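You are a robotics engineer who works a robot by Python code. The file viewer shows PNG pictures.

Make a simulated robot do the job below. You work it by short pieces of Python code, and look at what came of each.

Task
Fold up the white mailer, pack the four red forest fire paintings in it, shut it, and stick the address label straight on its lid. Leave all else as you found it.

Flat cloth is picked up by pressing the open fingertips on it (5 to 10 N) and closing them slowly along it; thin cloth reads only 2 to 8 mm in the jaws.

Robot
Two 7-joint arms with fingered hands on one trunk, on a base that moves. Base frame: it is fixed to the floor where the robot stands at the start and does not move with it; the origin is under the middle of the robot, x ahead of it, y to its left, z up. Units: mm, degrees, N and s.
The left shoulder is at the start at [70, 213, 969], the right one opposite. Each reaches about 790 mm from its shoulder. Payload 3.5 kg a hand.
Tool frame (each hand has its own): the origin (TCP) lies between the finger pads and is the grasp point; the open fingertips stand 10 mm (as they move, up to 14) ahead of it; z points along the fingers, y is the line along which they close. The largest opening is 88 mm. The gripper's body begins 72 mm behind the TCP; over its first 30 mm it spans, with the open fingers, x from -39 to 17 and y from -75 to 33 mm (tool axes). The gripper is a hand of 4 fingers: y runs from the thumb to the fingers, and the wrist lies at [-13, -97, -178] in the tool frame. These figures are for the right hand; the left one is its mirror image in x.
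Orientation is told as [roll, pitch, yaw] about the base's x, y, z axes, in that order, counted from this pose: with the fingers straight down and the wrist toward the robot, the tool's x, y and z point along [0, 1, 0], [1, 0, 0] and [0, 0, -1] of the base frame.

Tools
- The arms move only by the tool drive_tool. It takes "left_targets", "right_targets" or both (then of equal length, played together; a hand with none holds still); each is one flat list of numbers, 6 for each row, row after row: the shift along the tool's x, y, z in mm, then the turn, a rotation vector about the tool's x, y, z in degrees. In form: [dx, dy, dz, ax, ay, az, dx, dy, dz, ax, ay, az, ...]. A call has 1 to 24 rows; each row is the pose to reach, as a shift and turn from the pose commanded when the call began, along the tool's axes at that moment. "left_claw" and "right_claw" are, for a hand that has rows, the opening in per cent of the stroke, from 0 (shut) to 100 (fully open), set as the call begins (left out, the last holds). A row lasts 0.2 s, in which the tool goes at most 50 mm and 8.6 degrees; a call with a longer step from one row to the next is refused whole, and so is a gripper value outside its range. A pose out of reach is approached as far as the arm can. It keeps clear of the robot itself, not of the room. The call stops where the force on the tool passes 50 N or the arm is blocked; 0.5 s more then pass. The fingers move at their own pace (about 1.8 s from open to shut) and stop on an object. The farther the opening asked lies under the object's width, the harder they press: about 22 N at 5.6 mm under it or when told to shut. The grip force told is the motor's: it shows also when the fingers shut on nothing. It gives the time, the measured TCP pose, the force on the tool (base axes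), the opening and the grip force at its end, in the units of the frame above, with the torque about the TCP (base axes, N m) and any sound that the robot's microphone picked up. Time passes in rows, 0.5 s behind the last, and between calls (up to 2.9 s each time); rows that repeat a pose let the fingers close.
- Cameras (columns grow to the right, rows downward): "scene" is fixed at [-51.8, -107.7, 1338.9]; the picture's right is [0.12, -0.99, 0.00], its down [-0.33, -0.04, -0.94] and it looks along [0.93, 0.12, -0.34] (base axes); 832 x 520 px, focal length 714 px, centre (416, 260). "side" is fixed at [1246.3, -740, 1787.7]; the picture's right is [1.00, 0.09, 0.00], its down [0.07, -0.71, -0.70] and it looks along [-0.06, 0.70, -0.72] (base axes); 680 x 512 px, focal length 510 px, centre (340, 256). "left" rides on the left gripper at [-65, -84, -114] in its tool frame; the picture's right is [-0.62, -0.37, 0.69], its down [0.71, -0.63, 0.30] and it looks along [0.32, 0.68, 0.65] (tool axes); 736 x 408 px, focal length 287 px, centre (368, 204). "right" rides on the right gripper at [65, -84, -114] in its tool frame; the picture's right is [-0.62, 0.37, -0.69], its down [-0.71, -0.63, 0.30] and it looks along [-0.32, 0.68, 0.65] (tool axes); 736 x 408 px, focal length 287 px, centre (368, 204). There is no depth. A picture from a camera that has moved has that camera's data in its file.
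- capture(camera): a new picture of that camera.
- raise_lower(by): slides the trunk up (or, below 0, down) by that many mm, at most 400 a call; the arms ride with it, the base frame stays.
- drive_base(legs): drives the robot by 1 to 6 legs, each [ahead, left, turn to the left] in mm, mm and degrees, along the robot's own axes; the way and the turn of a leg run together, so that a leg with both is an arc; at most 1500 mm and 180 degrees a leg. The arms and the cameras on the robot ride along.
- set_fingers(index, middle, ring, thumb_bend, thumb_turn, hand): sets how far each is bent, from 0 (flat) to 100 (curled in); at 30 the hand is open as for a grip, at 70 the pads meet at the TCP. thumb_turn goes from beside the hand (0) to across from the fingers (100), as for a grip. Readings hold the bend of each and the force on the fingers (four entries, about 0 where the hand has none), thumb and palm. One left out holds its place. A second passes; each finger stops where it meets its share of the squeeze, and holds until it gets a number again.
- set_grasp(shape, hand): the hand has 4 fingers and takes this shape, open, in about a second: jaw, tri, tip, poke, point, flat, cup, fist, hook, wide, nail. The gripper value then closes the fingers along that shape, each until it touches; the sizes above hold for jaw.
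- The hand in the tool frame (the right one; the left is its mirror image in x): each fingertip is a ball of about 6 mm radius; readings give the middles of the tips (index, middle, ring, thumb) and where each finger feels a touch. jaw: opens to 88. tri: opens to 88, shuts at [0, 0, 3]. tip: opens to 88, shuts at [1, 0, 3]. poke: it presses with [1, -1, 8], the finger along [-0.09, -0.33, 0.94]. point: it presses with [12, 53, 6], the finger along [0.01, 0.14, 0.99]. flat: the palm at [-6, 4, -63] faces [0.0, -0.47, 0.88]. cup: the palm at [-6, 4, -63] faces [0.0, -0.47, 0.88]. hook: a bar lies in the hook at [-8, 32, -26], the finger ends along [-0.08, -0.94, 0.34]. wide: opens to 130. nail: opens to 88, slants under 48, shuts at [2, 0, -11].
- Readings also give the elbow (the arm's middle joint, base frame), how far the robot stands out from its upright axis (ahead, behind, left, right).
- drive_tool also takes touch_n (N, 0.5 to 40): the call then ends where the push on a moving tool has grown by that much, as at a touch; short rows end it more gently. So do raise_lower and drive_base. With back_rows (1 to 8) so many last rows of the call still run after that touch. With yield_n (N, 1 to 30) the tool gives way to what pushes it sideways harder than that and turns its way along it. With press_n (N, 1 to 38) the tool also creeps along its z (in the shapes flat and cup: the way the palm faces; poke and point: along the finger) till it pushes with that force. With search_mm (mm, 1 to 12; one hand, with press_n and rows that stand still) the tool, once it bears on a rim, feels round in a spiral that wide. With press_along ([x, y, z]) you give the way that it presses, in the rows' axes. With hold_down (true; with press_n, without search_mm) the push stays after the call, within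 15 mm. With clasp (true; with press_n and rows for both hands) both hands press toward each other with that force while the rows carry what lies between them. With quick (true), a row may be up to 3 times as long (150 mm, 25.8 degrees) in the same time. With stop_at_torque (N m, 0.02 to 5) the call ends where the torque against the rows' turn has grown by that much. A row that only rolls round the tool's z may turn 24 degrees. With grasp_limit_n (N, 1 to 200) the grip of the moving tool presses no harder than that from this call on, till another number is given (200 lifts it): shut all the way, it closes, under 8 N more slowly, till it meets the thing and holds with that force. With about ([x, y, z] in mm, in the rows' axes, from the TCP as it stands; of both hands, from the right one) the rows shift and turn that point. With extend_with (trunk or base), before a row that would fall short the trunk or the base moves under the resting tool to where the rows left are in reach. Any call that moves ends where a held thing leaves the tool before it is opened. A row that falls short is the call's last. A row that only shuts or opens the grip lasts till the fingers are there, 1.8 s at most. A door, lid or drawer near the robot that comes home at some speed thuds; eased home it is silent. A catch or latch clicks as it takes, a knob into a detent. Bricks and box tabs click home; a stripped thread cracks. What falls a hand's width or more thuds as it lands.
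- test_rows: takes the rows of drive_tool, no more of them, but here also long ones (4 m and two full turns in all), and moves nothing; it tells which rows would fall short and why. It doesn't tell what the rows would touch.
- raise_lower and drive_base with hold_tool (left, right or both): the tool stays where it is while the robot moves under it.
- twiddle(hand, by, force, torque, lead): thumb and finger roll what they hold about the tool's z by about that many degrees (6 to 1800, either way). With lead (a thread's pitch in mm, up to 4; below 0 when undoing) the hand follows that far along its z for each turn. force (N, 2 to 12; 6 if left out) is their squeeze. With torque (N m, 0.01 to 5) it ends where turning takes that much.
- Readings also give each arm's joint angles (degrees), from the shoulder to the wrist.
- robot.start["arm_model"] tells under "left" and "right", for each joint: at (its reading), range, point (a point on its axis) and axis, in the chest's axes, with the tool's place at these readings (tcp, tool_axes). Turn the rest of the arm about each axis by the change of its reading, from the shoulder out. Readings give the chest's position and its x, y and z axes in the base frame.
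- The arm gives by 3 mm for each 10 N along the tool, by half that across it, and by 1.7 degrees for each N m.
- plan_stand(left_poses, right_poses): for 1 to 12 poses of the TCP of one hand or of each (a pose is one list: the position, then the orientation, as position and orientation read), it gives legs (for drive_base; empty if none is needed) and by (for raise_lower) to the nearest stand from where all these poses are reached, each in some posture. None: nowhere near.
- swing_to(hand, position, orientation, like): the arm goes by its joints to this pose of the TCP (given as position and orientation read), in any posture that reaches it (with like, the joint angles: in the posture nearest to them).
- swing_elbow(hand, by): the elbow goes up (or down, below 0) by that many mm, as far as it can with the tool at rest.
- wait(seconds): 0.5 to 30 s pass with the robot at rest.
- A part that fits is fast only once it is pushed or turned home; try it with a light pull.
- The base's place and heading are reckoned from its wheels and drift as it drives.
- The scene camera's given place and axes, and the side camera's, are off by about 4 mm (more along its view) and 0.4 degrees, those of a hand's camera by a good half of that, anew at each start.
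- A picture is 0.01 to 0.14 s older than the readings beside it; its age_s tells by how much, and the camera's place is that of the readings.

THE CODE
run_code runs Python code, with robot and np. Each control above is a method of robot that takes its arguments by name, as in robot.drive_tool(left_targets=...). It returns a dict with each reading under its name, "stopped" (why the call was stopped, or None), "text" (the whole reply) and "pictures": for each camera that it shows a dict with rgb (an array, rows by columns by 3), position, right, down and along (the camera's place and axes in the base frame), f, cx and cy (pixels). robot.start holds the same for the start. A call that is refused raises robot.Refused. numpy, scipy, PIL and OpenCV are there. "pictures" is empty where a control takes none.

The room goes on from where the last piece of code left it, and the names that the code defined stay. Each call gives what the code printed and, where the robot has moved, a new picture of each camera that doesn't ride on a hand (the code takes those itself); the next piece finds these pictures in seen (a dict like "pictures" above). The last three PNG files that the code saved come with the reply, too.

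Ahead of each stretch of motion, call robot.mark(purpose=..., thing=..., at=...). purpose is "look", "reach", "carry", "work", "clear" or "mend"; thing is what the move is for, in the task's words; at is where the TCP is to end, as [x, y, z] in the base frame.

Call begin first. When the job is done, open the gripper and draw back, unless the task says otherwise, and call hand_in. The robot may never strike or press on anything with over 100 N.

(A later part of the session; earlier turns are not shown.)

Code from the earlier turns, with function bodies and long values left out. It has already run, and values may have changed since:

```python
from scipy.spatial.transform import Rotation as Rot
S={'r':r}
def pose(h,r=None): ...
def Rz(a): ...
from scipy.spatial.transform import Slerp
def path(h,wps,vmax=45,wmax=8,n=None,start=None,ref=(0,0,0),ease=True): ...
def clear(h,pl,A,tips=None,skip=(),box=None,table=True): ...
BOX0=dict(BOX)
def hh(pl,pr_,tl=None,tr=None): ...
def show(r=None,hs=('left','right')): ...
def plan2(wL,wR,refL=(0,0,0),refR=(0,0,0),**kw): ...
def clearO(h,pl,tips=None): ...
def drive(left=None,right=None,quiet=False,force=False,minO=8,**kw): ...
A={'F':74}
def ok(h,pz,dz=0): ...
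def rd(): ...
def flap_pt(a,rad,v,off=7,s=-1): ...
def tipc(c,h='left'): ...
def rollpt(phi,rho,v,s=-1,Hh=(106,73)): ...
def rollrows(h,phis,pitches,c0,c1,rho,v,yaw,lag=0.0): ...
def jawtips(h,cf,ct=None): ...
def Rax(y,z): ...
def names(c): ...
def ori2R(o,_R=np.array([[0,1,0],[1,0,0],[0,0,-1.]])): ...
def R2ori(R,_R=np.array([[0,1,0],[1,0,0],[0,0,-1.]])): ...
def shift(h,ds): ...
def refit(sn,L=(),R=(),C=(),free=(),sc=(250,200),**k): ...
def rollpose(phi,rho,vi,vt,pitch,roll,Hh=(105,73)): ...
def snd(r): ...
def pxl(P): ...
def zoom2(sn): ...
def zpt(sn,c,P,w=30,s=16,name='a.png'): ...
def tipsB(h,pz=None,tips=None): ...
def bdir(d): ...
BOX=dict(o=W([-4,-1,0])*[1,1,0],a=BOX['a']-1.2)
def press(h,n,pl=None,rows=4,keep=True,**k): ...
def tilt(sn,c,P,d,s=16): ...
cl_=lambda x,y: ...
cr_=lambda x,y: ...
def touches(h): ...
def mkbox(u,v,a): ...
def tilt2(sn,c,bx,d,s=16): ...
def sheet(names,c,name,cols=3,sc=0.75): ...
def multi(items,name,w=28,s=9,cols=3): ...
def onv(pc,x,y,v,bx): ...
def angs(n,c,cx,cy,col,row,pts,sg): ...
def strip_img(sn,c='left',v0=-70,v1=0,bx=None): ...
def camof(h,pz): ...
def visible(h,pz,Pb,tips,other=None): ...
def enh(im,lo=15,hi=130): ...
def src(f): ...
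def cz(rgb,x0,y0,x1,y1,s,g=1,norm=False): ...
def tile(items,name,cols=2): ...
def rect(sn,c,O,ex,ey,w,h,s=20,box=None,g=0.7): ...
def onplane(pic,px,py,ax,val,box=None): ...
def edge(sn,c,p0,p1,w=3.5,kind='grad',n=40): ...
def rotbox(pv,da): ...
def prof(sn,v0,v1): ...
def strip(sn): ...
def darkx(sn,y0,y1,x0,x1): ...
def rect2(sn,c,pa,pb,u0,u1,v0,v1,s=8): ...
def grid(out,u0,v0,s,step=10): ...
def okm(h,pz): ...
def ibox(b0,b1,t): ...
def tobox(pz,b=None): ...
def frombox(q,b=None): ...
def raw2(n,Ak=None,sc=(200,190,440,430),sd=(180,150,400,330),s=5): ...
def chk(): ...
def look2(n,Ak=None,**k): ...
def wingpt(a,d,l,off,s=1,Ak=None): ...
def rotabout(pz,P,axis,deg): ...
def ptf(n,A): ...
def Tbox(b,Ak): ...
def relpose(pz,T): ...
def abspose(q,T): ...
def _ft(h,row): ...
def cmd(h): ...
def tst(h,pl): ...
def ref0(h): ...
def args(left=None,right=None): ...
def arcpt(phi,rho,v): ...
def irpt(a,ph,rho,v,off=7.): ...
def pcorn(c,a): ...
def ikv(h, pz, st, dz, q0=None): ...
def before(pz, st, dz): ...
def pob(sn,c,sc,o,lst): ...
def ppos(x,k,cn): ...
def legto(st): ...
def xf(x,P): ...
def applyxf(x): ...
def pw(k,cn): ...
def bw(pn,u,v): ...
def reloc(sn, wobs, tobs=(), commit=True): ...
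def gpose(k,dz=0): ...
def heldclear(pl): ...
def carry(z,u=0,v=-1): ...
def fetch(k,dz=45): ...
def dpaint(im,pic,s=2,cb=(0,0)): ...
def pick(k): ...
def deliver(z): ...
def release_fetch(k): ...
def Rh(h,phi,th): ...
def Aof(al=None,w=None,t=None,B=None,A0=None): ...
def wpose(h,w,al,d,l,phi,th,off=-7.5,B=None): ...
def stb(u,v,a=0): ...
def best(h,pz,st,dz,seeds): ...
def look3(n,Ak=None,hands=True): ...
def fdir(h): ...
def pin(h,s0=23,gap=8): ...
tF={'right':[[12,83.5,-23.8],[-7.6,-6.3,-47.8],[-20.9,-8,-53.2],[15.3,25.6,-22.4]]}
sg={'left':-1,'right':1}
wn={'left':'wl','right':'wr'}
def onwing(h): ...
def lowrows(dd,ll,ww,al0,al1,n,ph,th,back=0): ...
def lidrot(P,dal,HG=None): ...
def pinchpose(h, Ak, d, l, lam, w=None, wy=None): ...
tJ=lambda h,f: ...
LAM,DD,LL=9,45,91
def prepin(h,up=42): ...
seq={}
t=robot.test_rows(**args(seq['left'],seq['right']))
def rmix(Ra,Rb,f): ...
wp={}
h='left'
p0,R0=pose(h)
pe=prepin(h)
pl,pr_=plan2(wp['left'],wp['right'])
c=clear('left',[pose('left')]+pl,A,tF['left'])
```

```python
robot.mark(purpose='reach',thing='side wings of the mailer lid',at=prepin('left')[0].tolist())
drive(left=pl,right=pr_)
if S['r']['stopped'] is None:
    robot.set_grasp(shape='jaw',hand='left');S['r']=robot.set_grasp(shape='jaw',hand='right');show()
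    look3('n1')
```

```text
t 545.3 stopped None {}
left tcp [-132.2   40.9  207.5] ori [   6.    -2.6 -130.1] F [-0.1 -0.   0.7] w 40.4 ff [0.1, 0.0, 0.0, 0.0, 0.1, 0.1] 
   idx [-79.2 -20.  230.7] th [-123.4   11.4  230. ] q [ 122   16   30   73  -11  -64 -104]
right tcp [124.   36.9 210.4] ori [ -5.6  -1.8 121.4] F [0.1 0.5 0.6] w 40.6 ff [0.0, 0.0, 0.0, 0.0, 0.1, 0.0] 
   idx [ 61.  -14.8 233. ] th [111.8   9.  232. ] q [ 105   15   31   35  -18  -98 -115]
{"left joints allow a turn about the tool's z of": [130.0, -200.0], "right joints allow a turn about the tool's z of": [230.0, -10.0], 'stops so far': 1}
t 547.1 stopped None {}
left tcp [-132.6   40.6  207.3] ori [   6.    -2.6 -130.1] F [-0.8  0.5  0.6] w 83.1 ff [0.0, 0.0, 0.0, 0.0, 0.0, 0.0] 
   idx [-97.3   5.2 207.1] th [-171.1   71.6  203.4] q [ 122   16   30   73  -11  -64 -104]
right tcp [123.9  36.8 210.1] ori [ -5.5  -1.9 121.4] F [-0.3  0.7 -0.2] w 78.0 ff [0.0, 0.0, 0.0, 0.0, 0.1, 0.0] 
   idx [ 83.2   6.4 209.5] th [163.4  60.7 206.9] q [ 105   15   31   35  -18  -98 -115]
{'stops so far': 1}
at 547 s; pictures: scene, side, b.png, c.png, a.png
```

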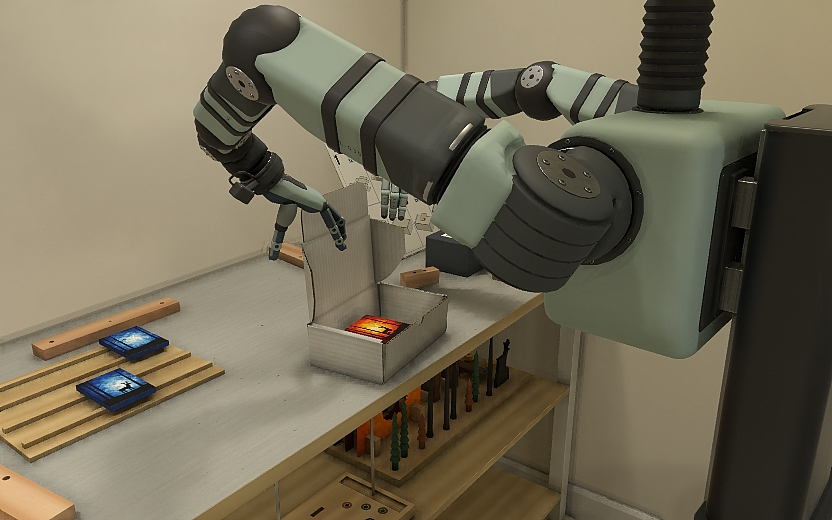

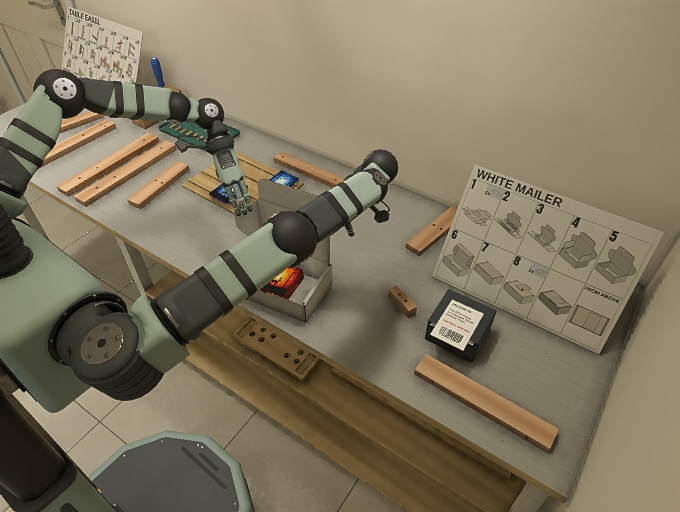

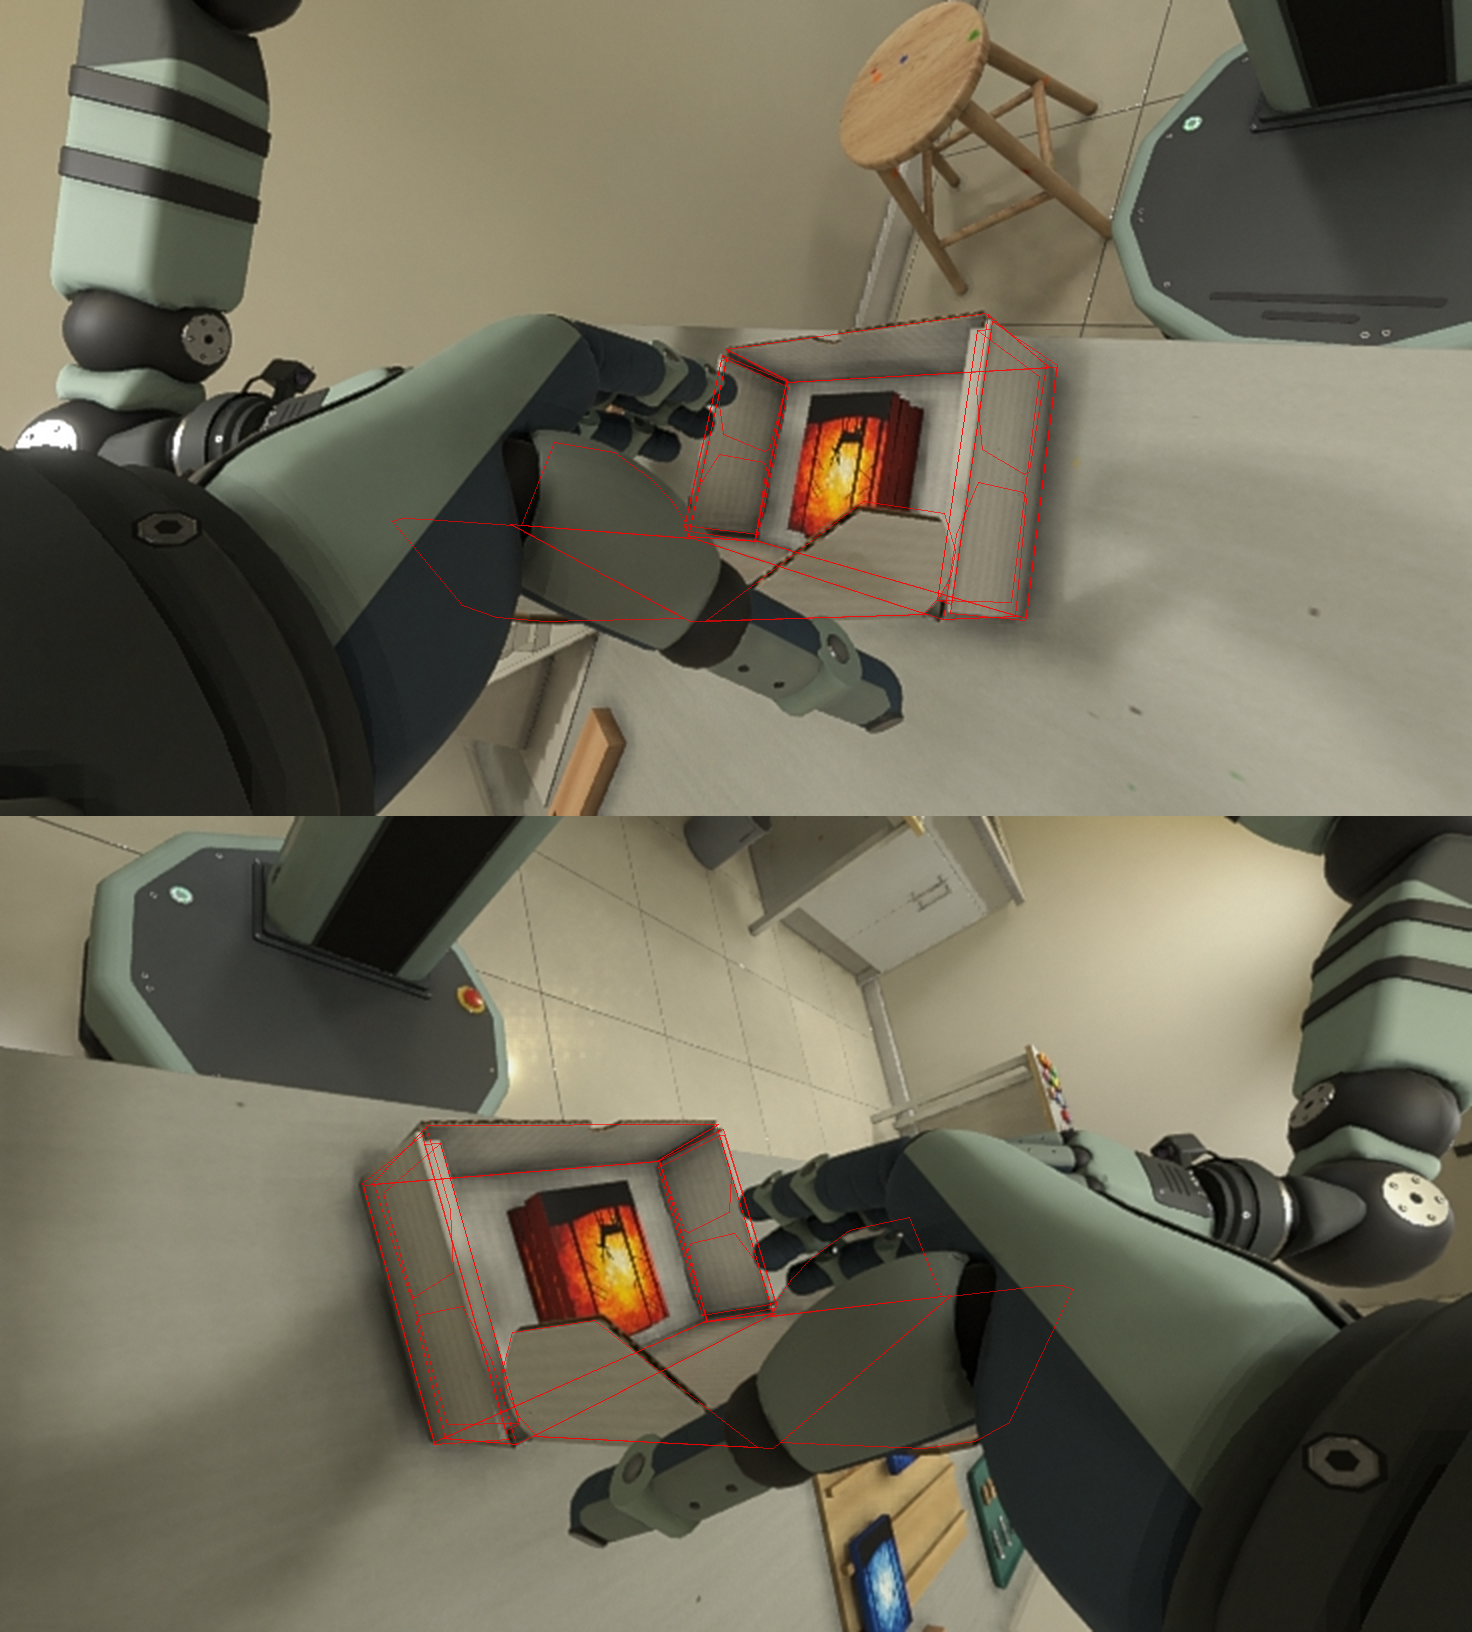

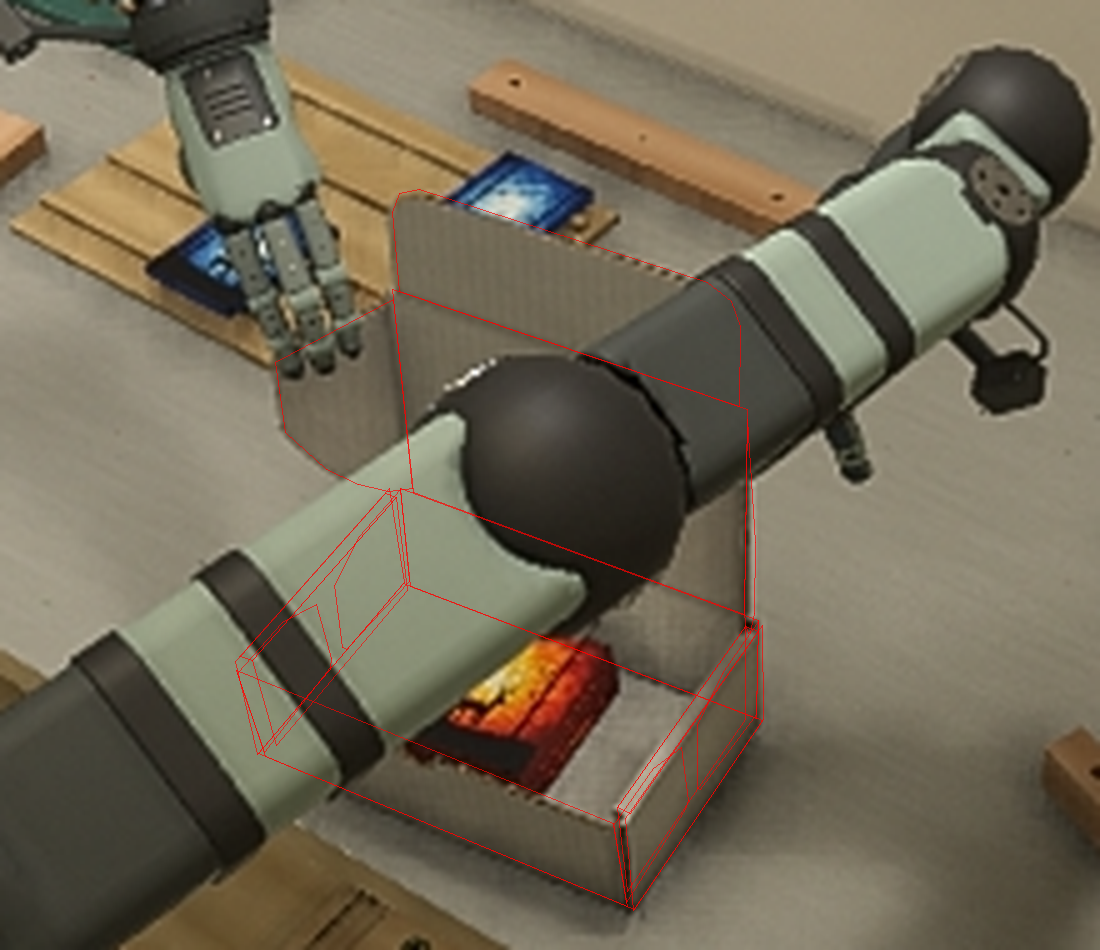

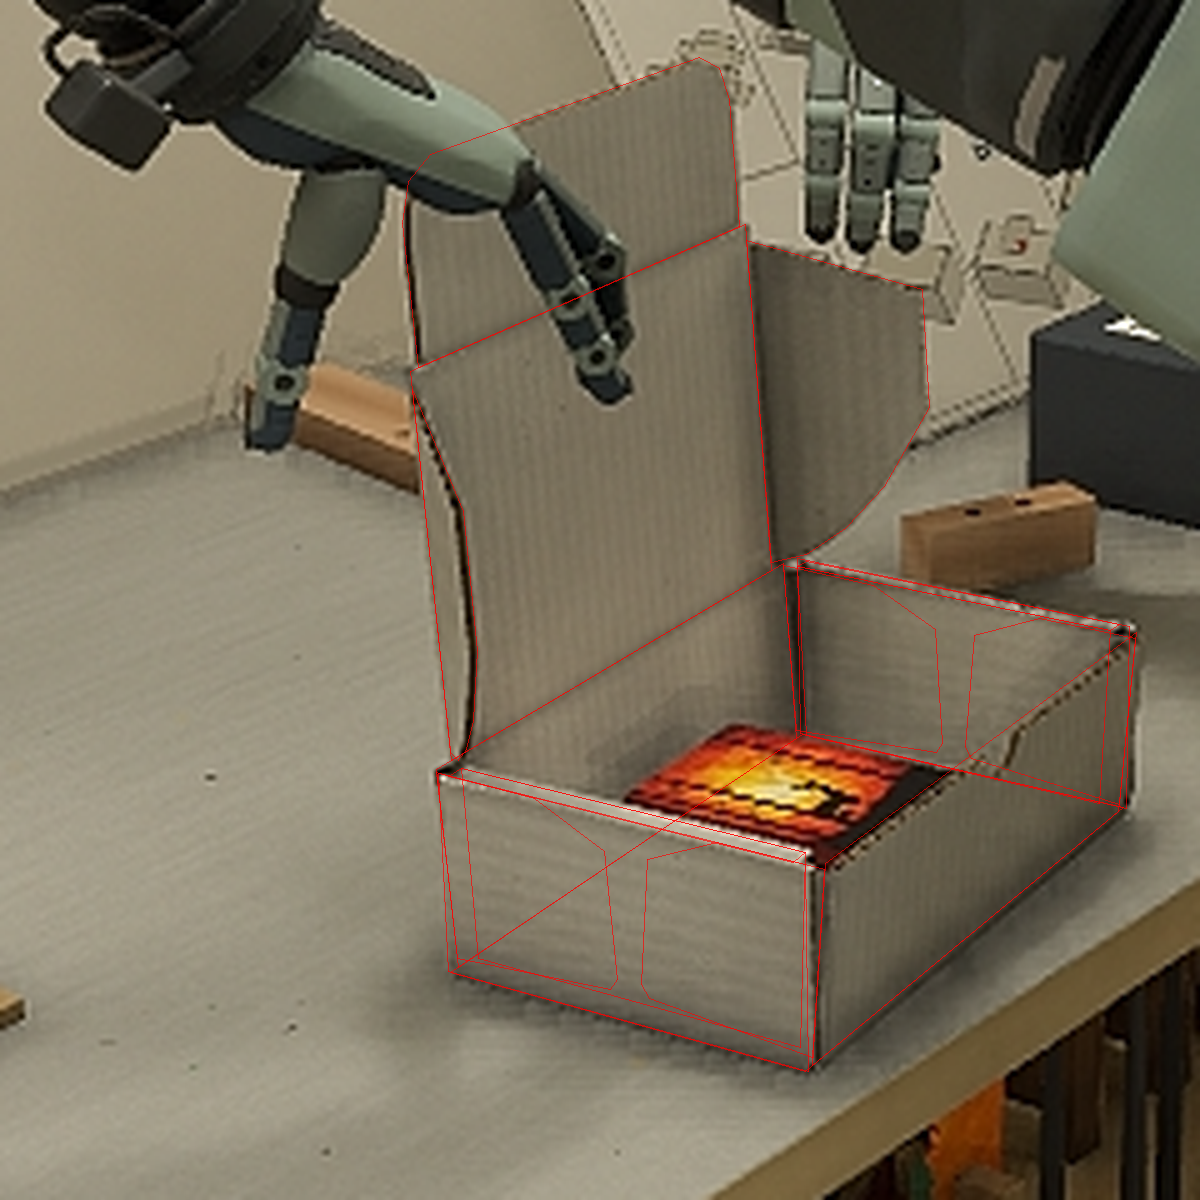

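```python
GP={h:pinchpose(h,A,DD,LL,LAM) for h in sg}
pl,pr_=plan2([GP['left']],[GP['right']],vmax=14)
robot.mark(purpose='reach',thing='side wings of the mailer lid',at=GP['left'][0].tolist())
drive(left=pl,right=pr_,left_claw=25,right_claw=25)
if S['r']['stopped'] is None:
    drive(left=[GP['left']]*3,right=[GP['right']]*3,left_claw=0,right_claw=0)
    for h in sg: print(h,S['r'][h+'_fingertips'],S['r'][h+'_grip_force'] if h+'_grip_force' in S['r'] else '')
look3('n2')
```

```text
t 549.5 stopped None {}
left tcp [-124.9   43.9  166.7] ori [   6.    -2.2 -130.5] F [0.6 0.2 0.5] w 21.6 ff [0.0, 0.2, 0.1, 0.0, 0.0, 0.0] 
   idx [-114.3   29.5  163.5] th [-136.9   54.6  163.3] q [ 117   14   29   71  -12  -61 -106]
right tcp [120.6  38.3 165.3] ori [ -6.1  -1.4 121.5] F [ 0.7 -0.3 -0.1] w 22.5 ff [0.0, 0.0, 0.0, 0.1, 0.0, 0.0] 
   idx [108.6  24.4 162.2] th [135.8  48.  163.4] q [ 101   15   29   35  -20  -93 -116]
{"left joints allow a turn about the tool's z of": [130.0, -210.0], "right joints allow a turn about the tool's z of": [230.0, -10.0], 'stops so far': 1}
t 550.5 stopped None {}
left tcp [-127.    42.5  165.8] ori [   6.5   -2.3 -130.6] F [ 0.5 -0.2  1.4] w 0.0 ff [0.1, 1.3, 0.9, 0.0, 1.8, 0.0] 
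   idx [-125.8   34.9  161.2] th [-132.2   48.2  163.6] q [ 117   15   29   72  -12  -61 -106]
right tcp [120.   39.5 166.6] ori [ -6.   -2.1 121.4] F [ 0.5 -0.6  0.8] w 0.6 ff [0.4, 0.1, 0.6, 0.0, 0.8, 0.1] 
   idx [118.   33.2 162.7] th [128.   43.7 162.8] q [ 100   14   30   33  -19  -95 -116]
{'left_mean force': [0.02, 0.0, 0.05], 'left_touch': [None, [9.4, 1.4, 4.0], [24.1, 2.4, 1.9], [0.2, -1.9, 2.8]], 'right_mean force': [-0.14, 0.14, 0.19], 'right_touch': [[5.0, 0.5, 4.0], None, [-22.8, -1.0, 0.9], [0.2, -3.3, 3.4]], "left joints allow a turn about the tool's z of": [130.0, -210.0], "right joints allow a turn about the tool's z of": [230.0, -10.0], 'stops so far': 1}
left [[-5.5, 5.7, 4.2], [9.0, 5.8, 4.0], [22.7, 5.9, 1.2], [0.7, -7.7, 1.9]] 
right [[4.8, 4.8, 3.6], [-8.8, 5.4, 3.9], [-23.3, 3.8, 0.6], [1.0, -9.1, 3.3]]
at 551 s; pictures: scene, side, b.png, c.png, a.png
```

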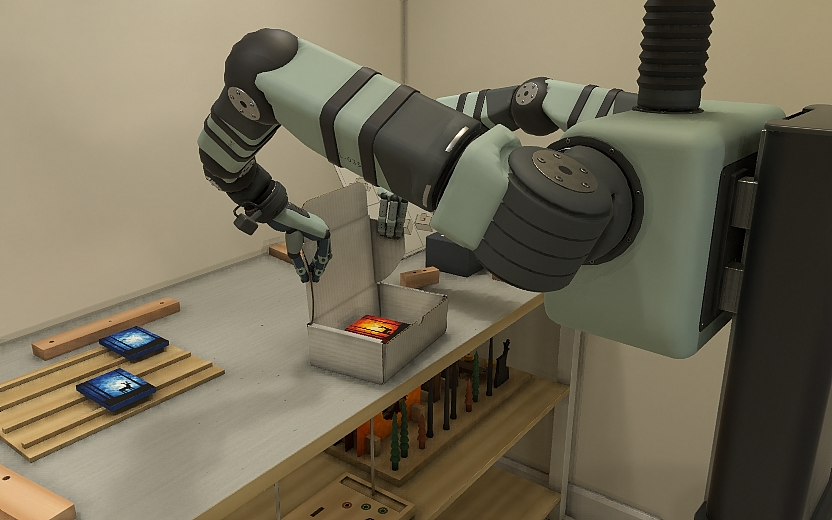

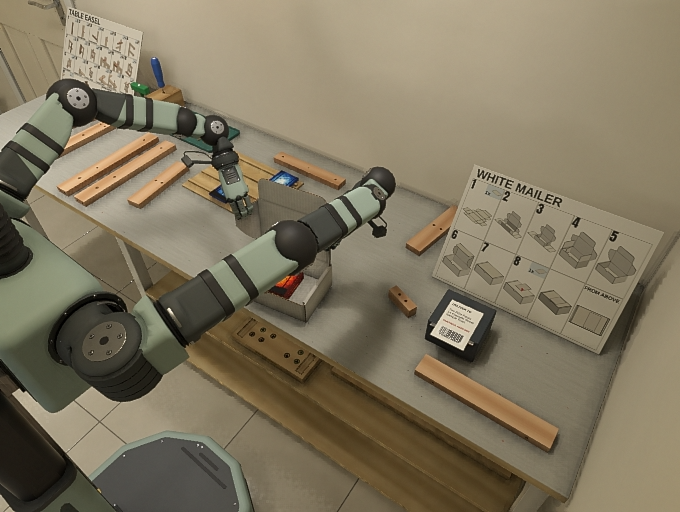

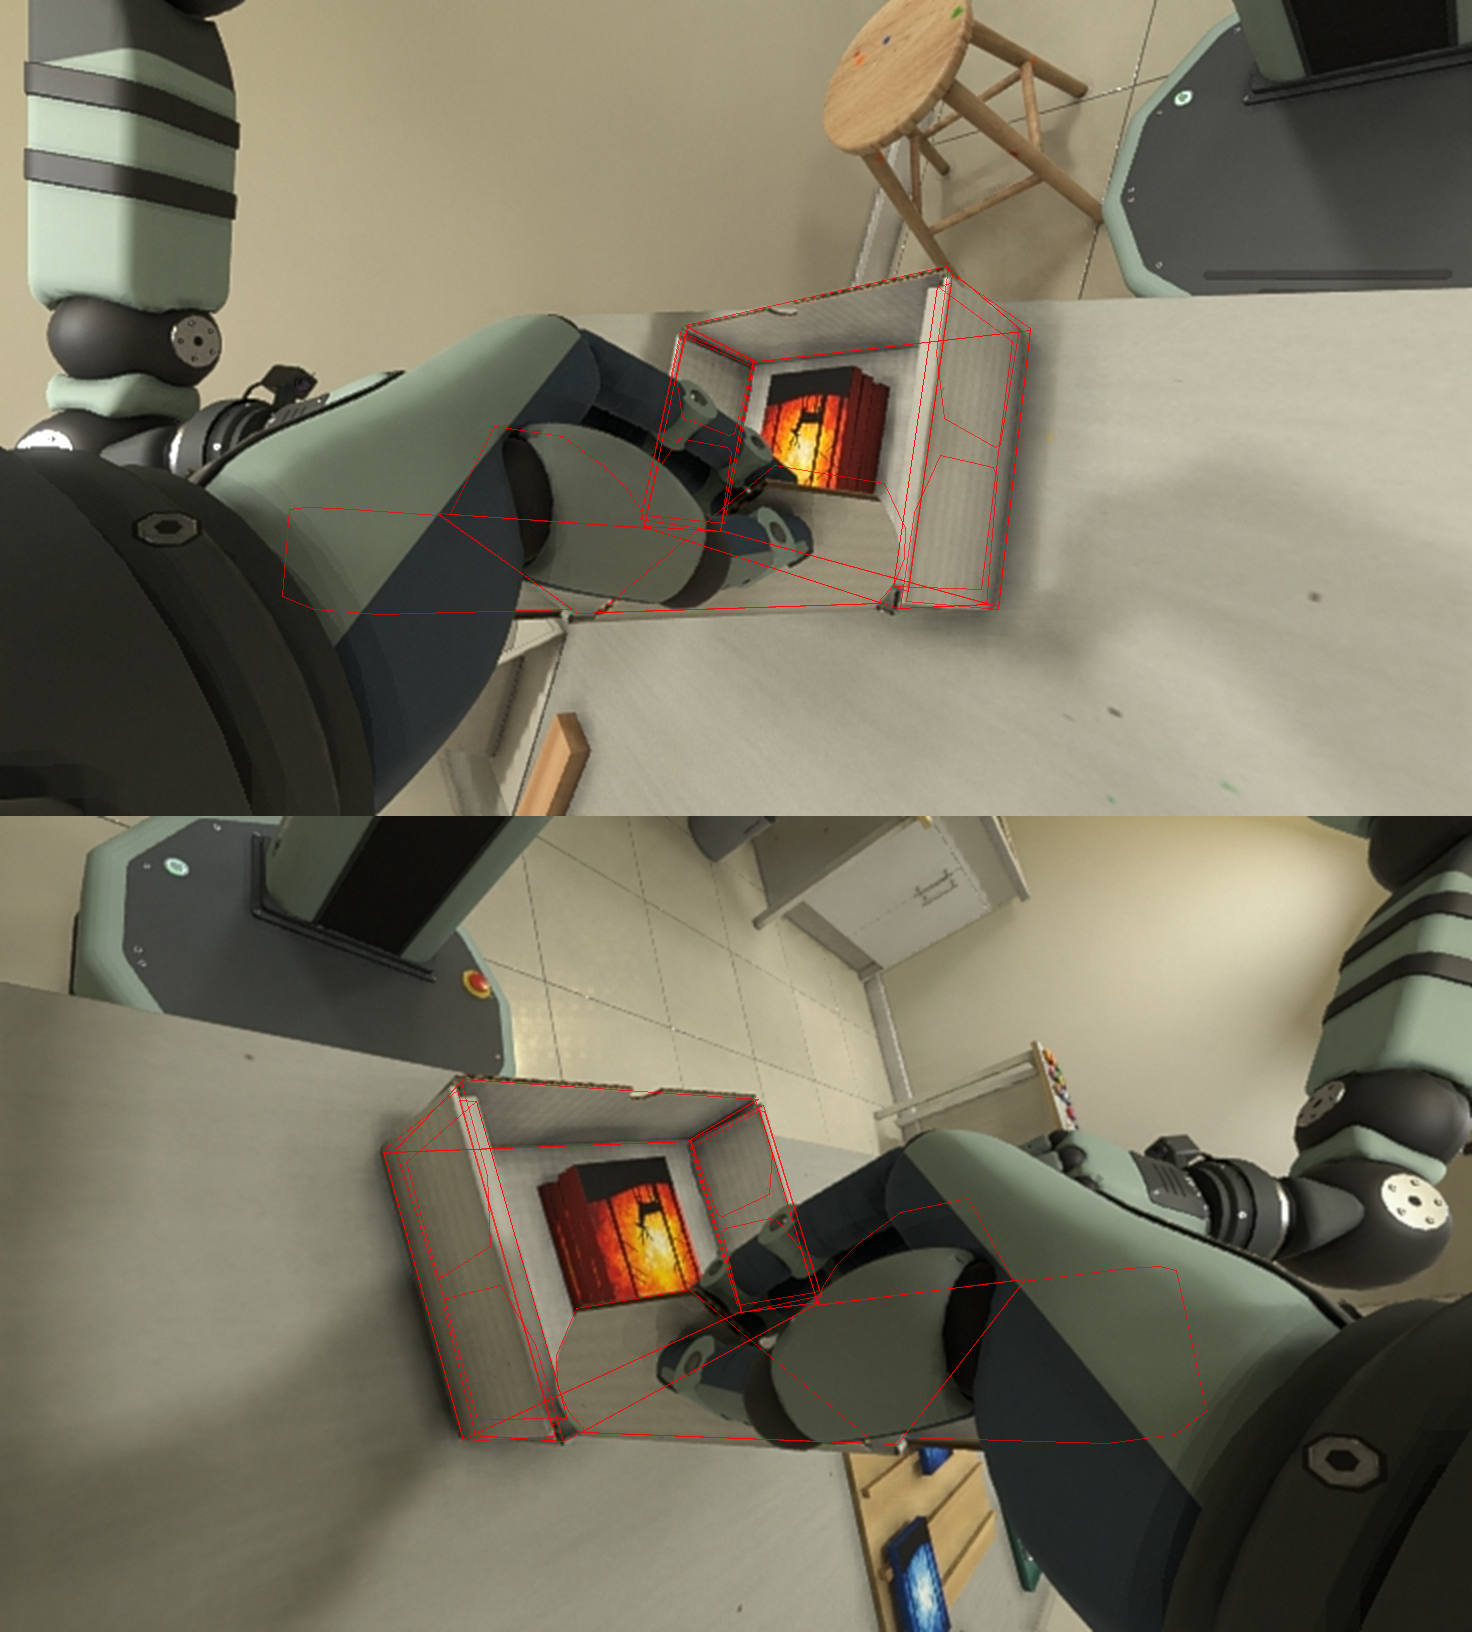

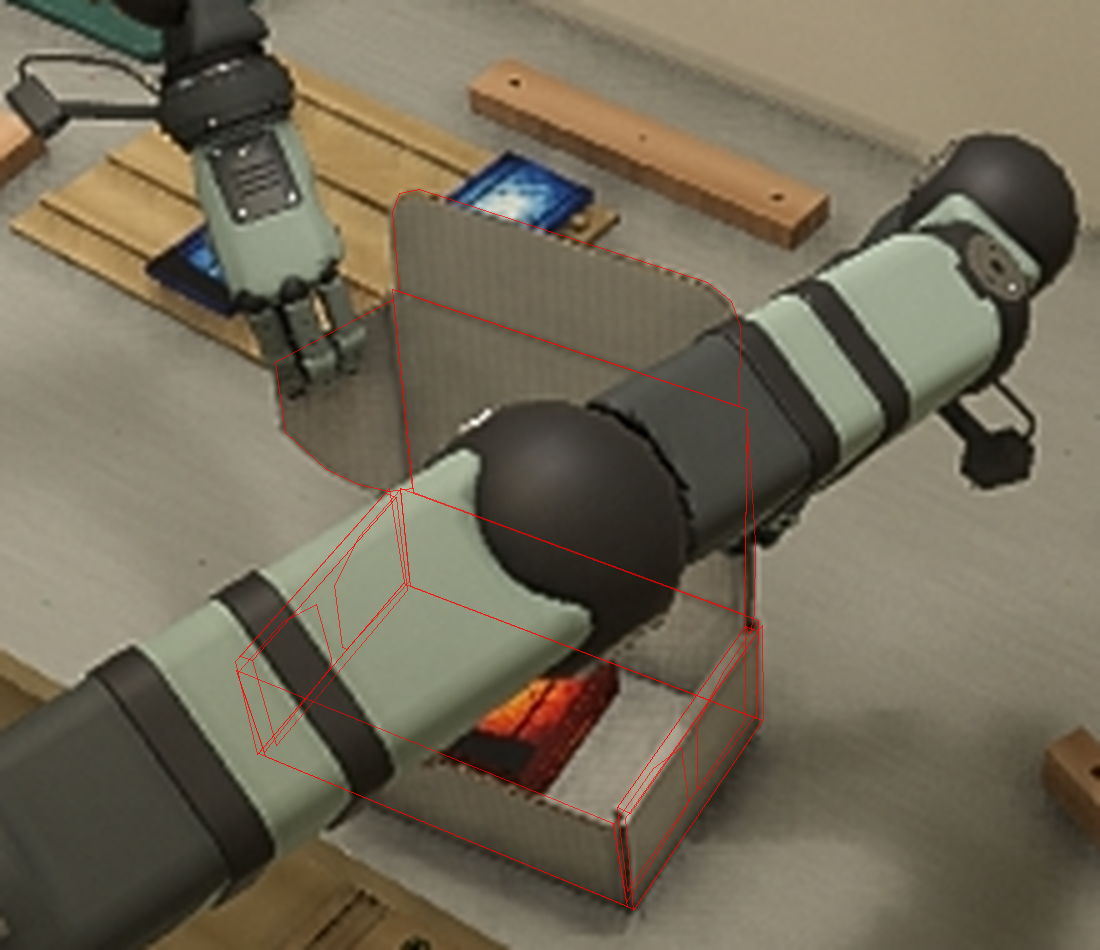

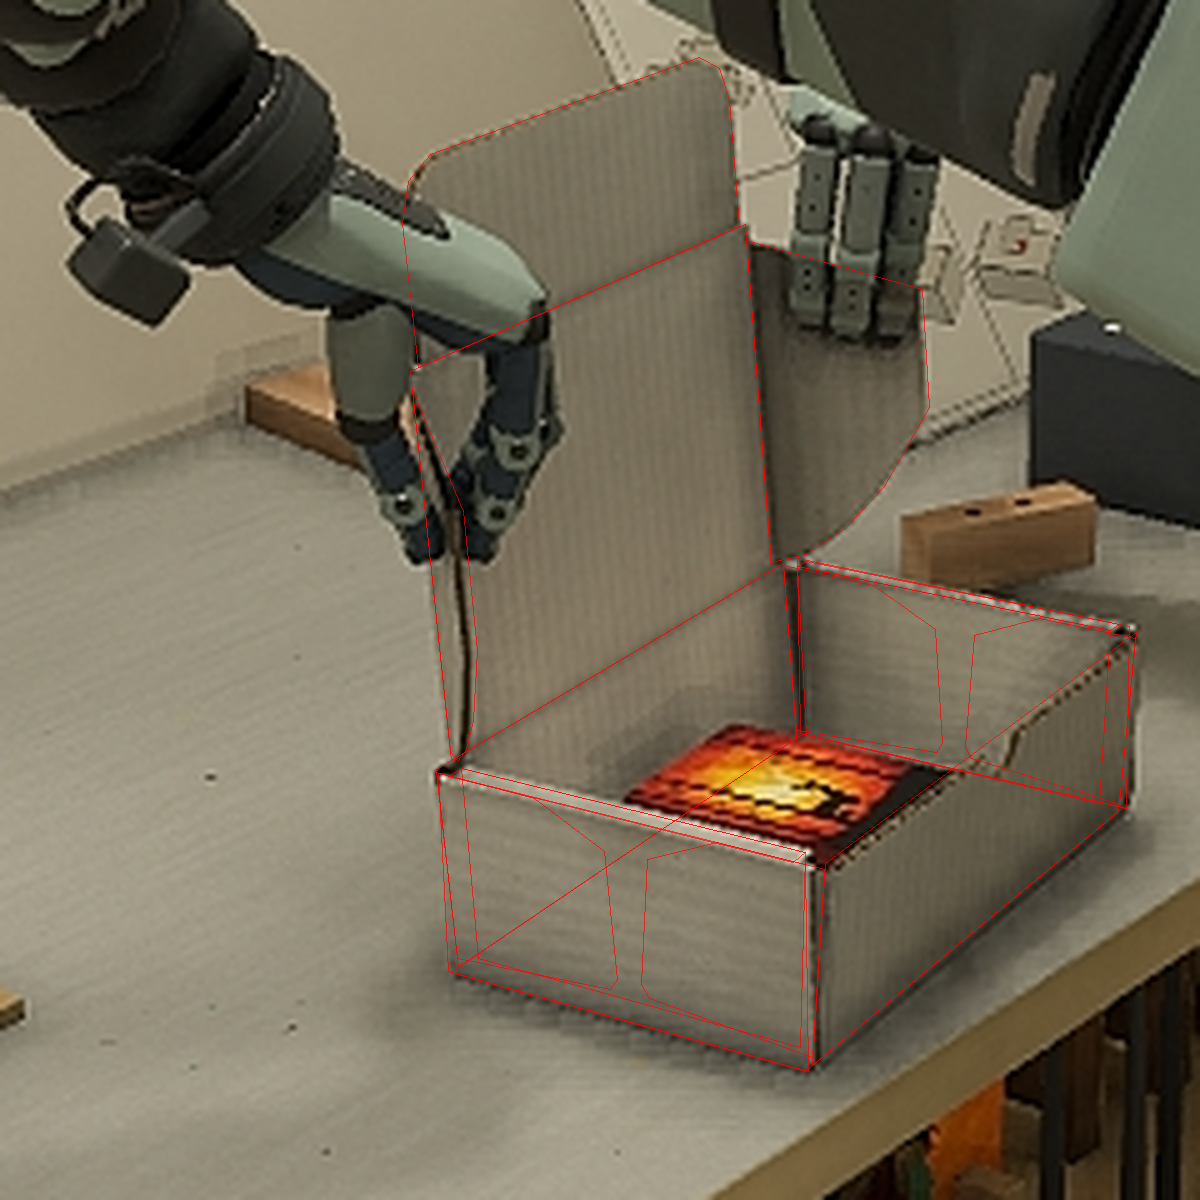

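```python
W0={h:A[wn[h]] for h in sg};WE=97
fs=[0,.02,.06,.14,.28,.42,.56,.70,.84,.95,1]
PL={h:[pinchpose(h,Aof(93.7,W0[h]+(WE-W0[h])*f),DD,LL,LAM) for f in fs] for h in sg}
robot.mark(purpose='work',thing='side wings of the mailer lid',at=PL['left'][-1][0].tolist())
drive(left=PL['left'],right=PL['right'])
for h in sg: print(h,S['r'][h+'_fingertips'])
Ak=Aof(93.7,93);look3('n3',Ak)
```

```text
t 553.3 stopped None {}
left tcp [-90.7  32.8 165.6] ori [  5.2   0.3 -83.6] F [ 2.6 -0.6  0.5] w 0.0 ff [10.7, 7.2, 6.8, 0.0, 22.2, 0.0] 
   idx [-86.3  26.3 162.5] th [-96.5  32.7 163.6] q [126  17  36  96   6 -18 -72]
right tcp [ 90.6  30.9 167.5] ori [-5.2  0.4 83.1] F [-2.7  0.9 -0.1] w 0.0 ff [12.3, 6.6, 4.6, 0.0, 21.3, 0.0] 
   idx [ 87.2  26.3 164.1] th [ 97.6  30.3 164.6] q [121  23  25  75  -7 -51 -97]
{'left_touch': [[-6.9, 0.3, 2.5], [11.1, 0.8, 2.1], [24.2, 2.5, 1.2], [0.4, -2.5, 2.7]], 'right_touch': [[5.5, 0.0, 3.4], [-9.9, -0.3, 2.6], [-23.3, -1.1, 1.3], [0.0, -3.1, 2.2]], "left joints allow a turn about the tool's z of": [170.0, -130.0], "right joints allow a turn about the tool's z of": [190.0, -150.0], 'stops so far': 1}
left [[-7.2, 3.7, 2.4], [11.1, 5.6, 2.6], [23.8, 4.9, 1.5], [0.3, -5.8, 2.0]]
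right [[5.3, 2.9, 2.9], [-10.1, 2.5, 3.6], [-24.3, 2.0, 1.3], [0.1, -7.0, 2.9]]
at 553 s; pictures: scene, side, b.png, c.png, a.png
```

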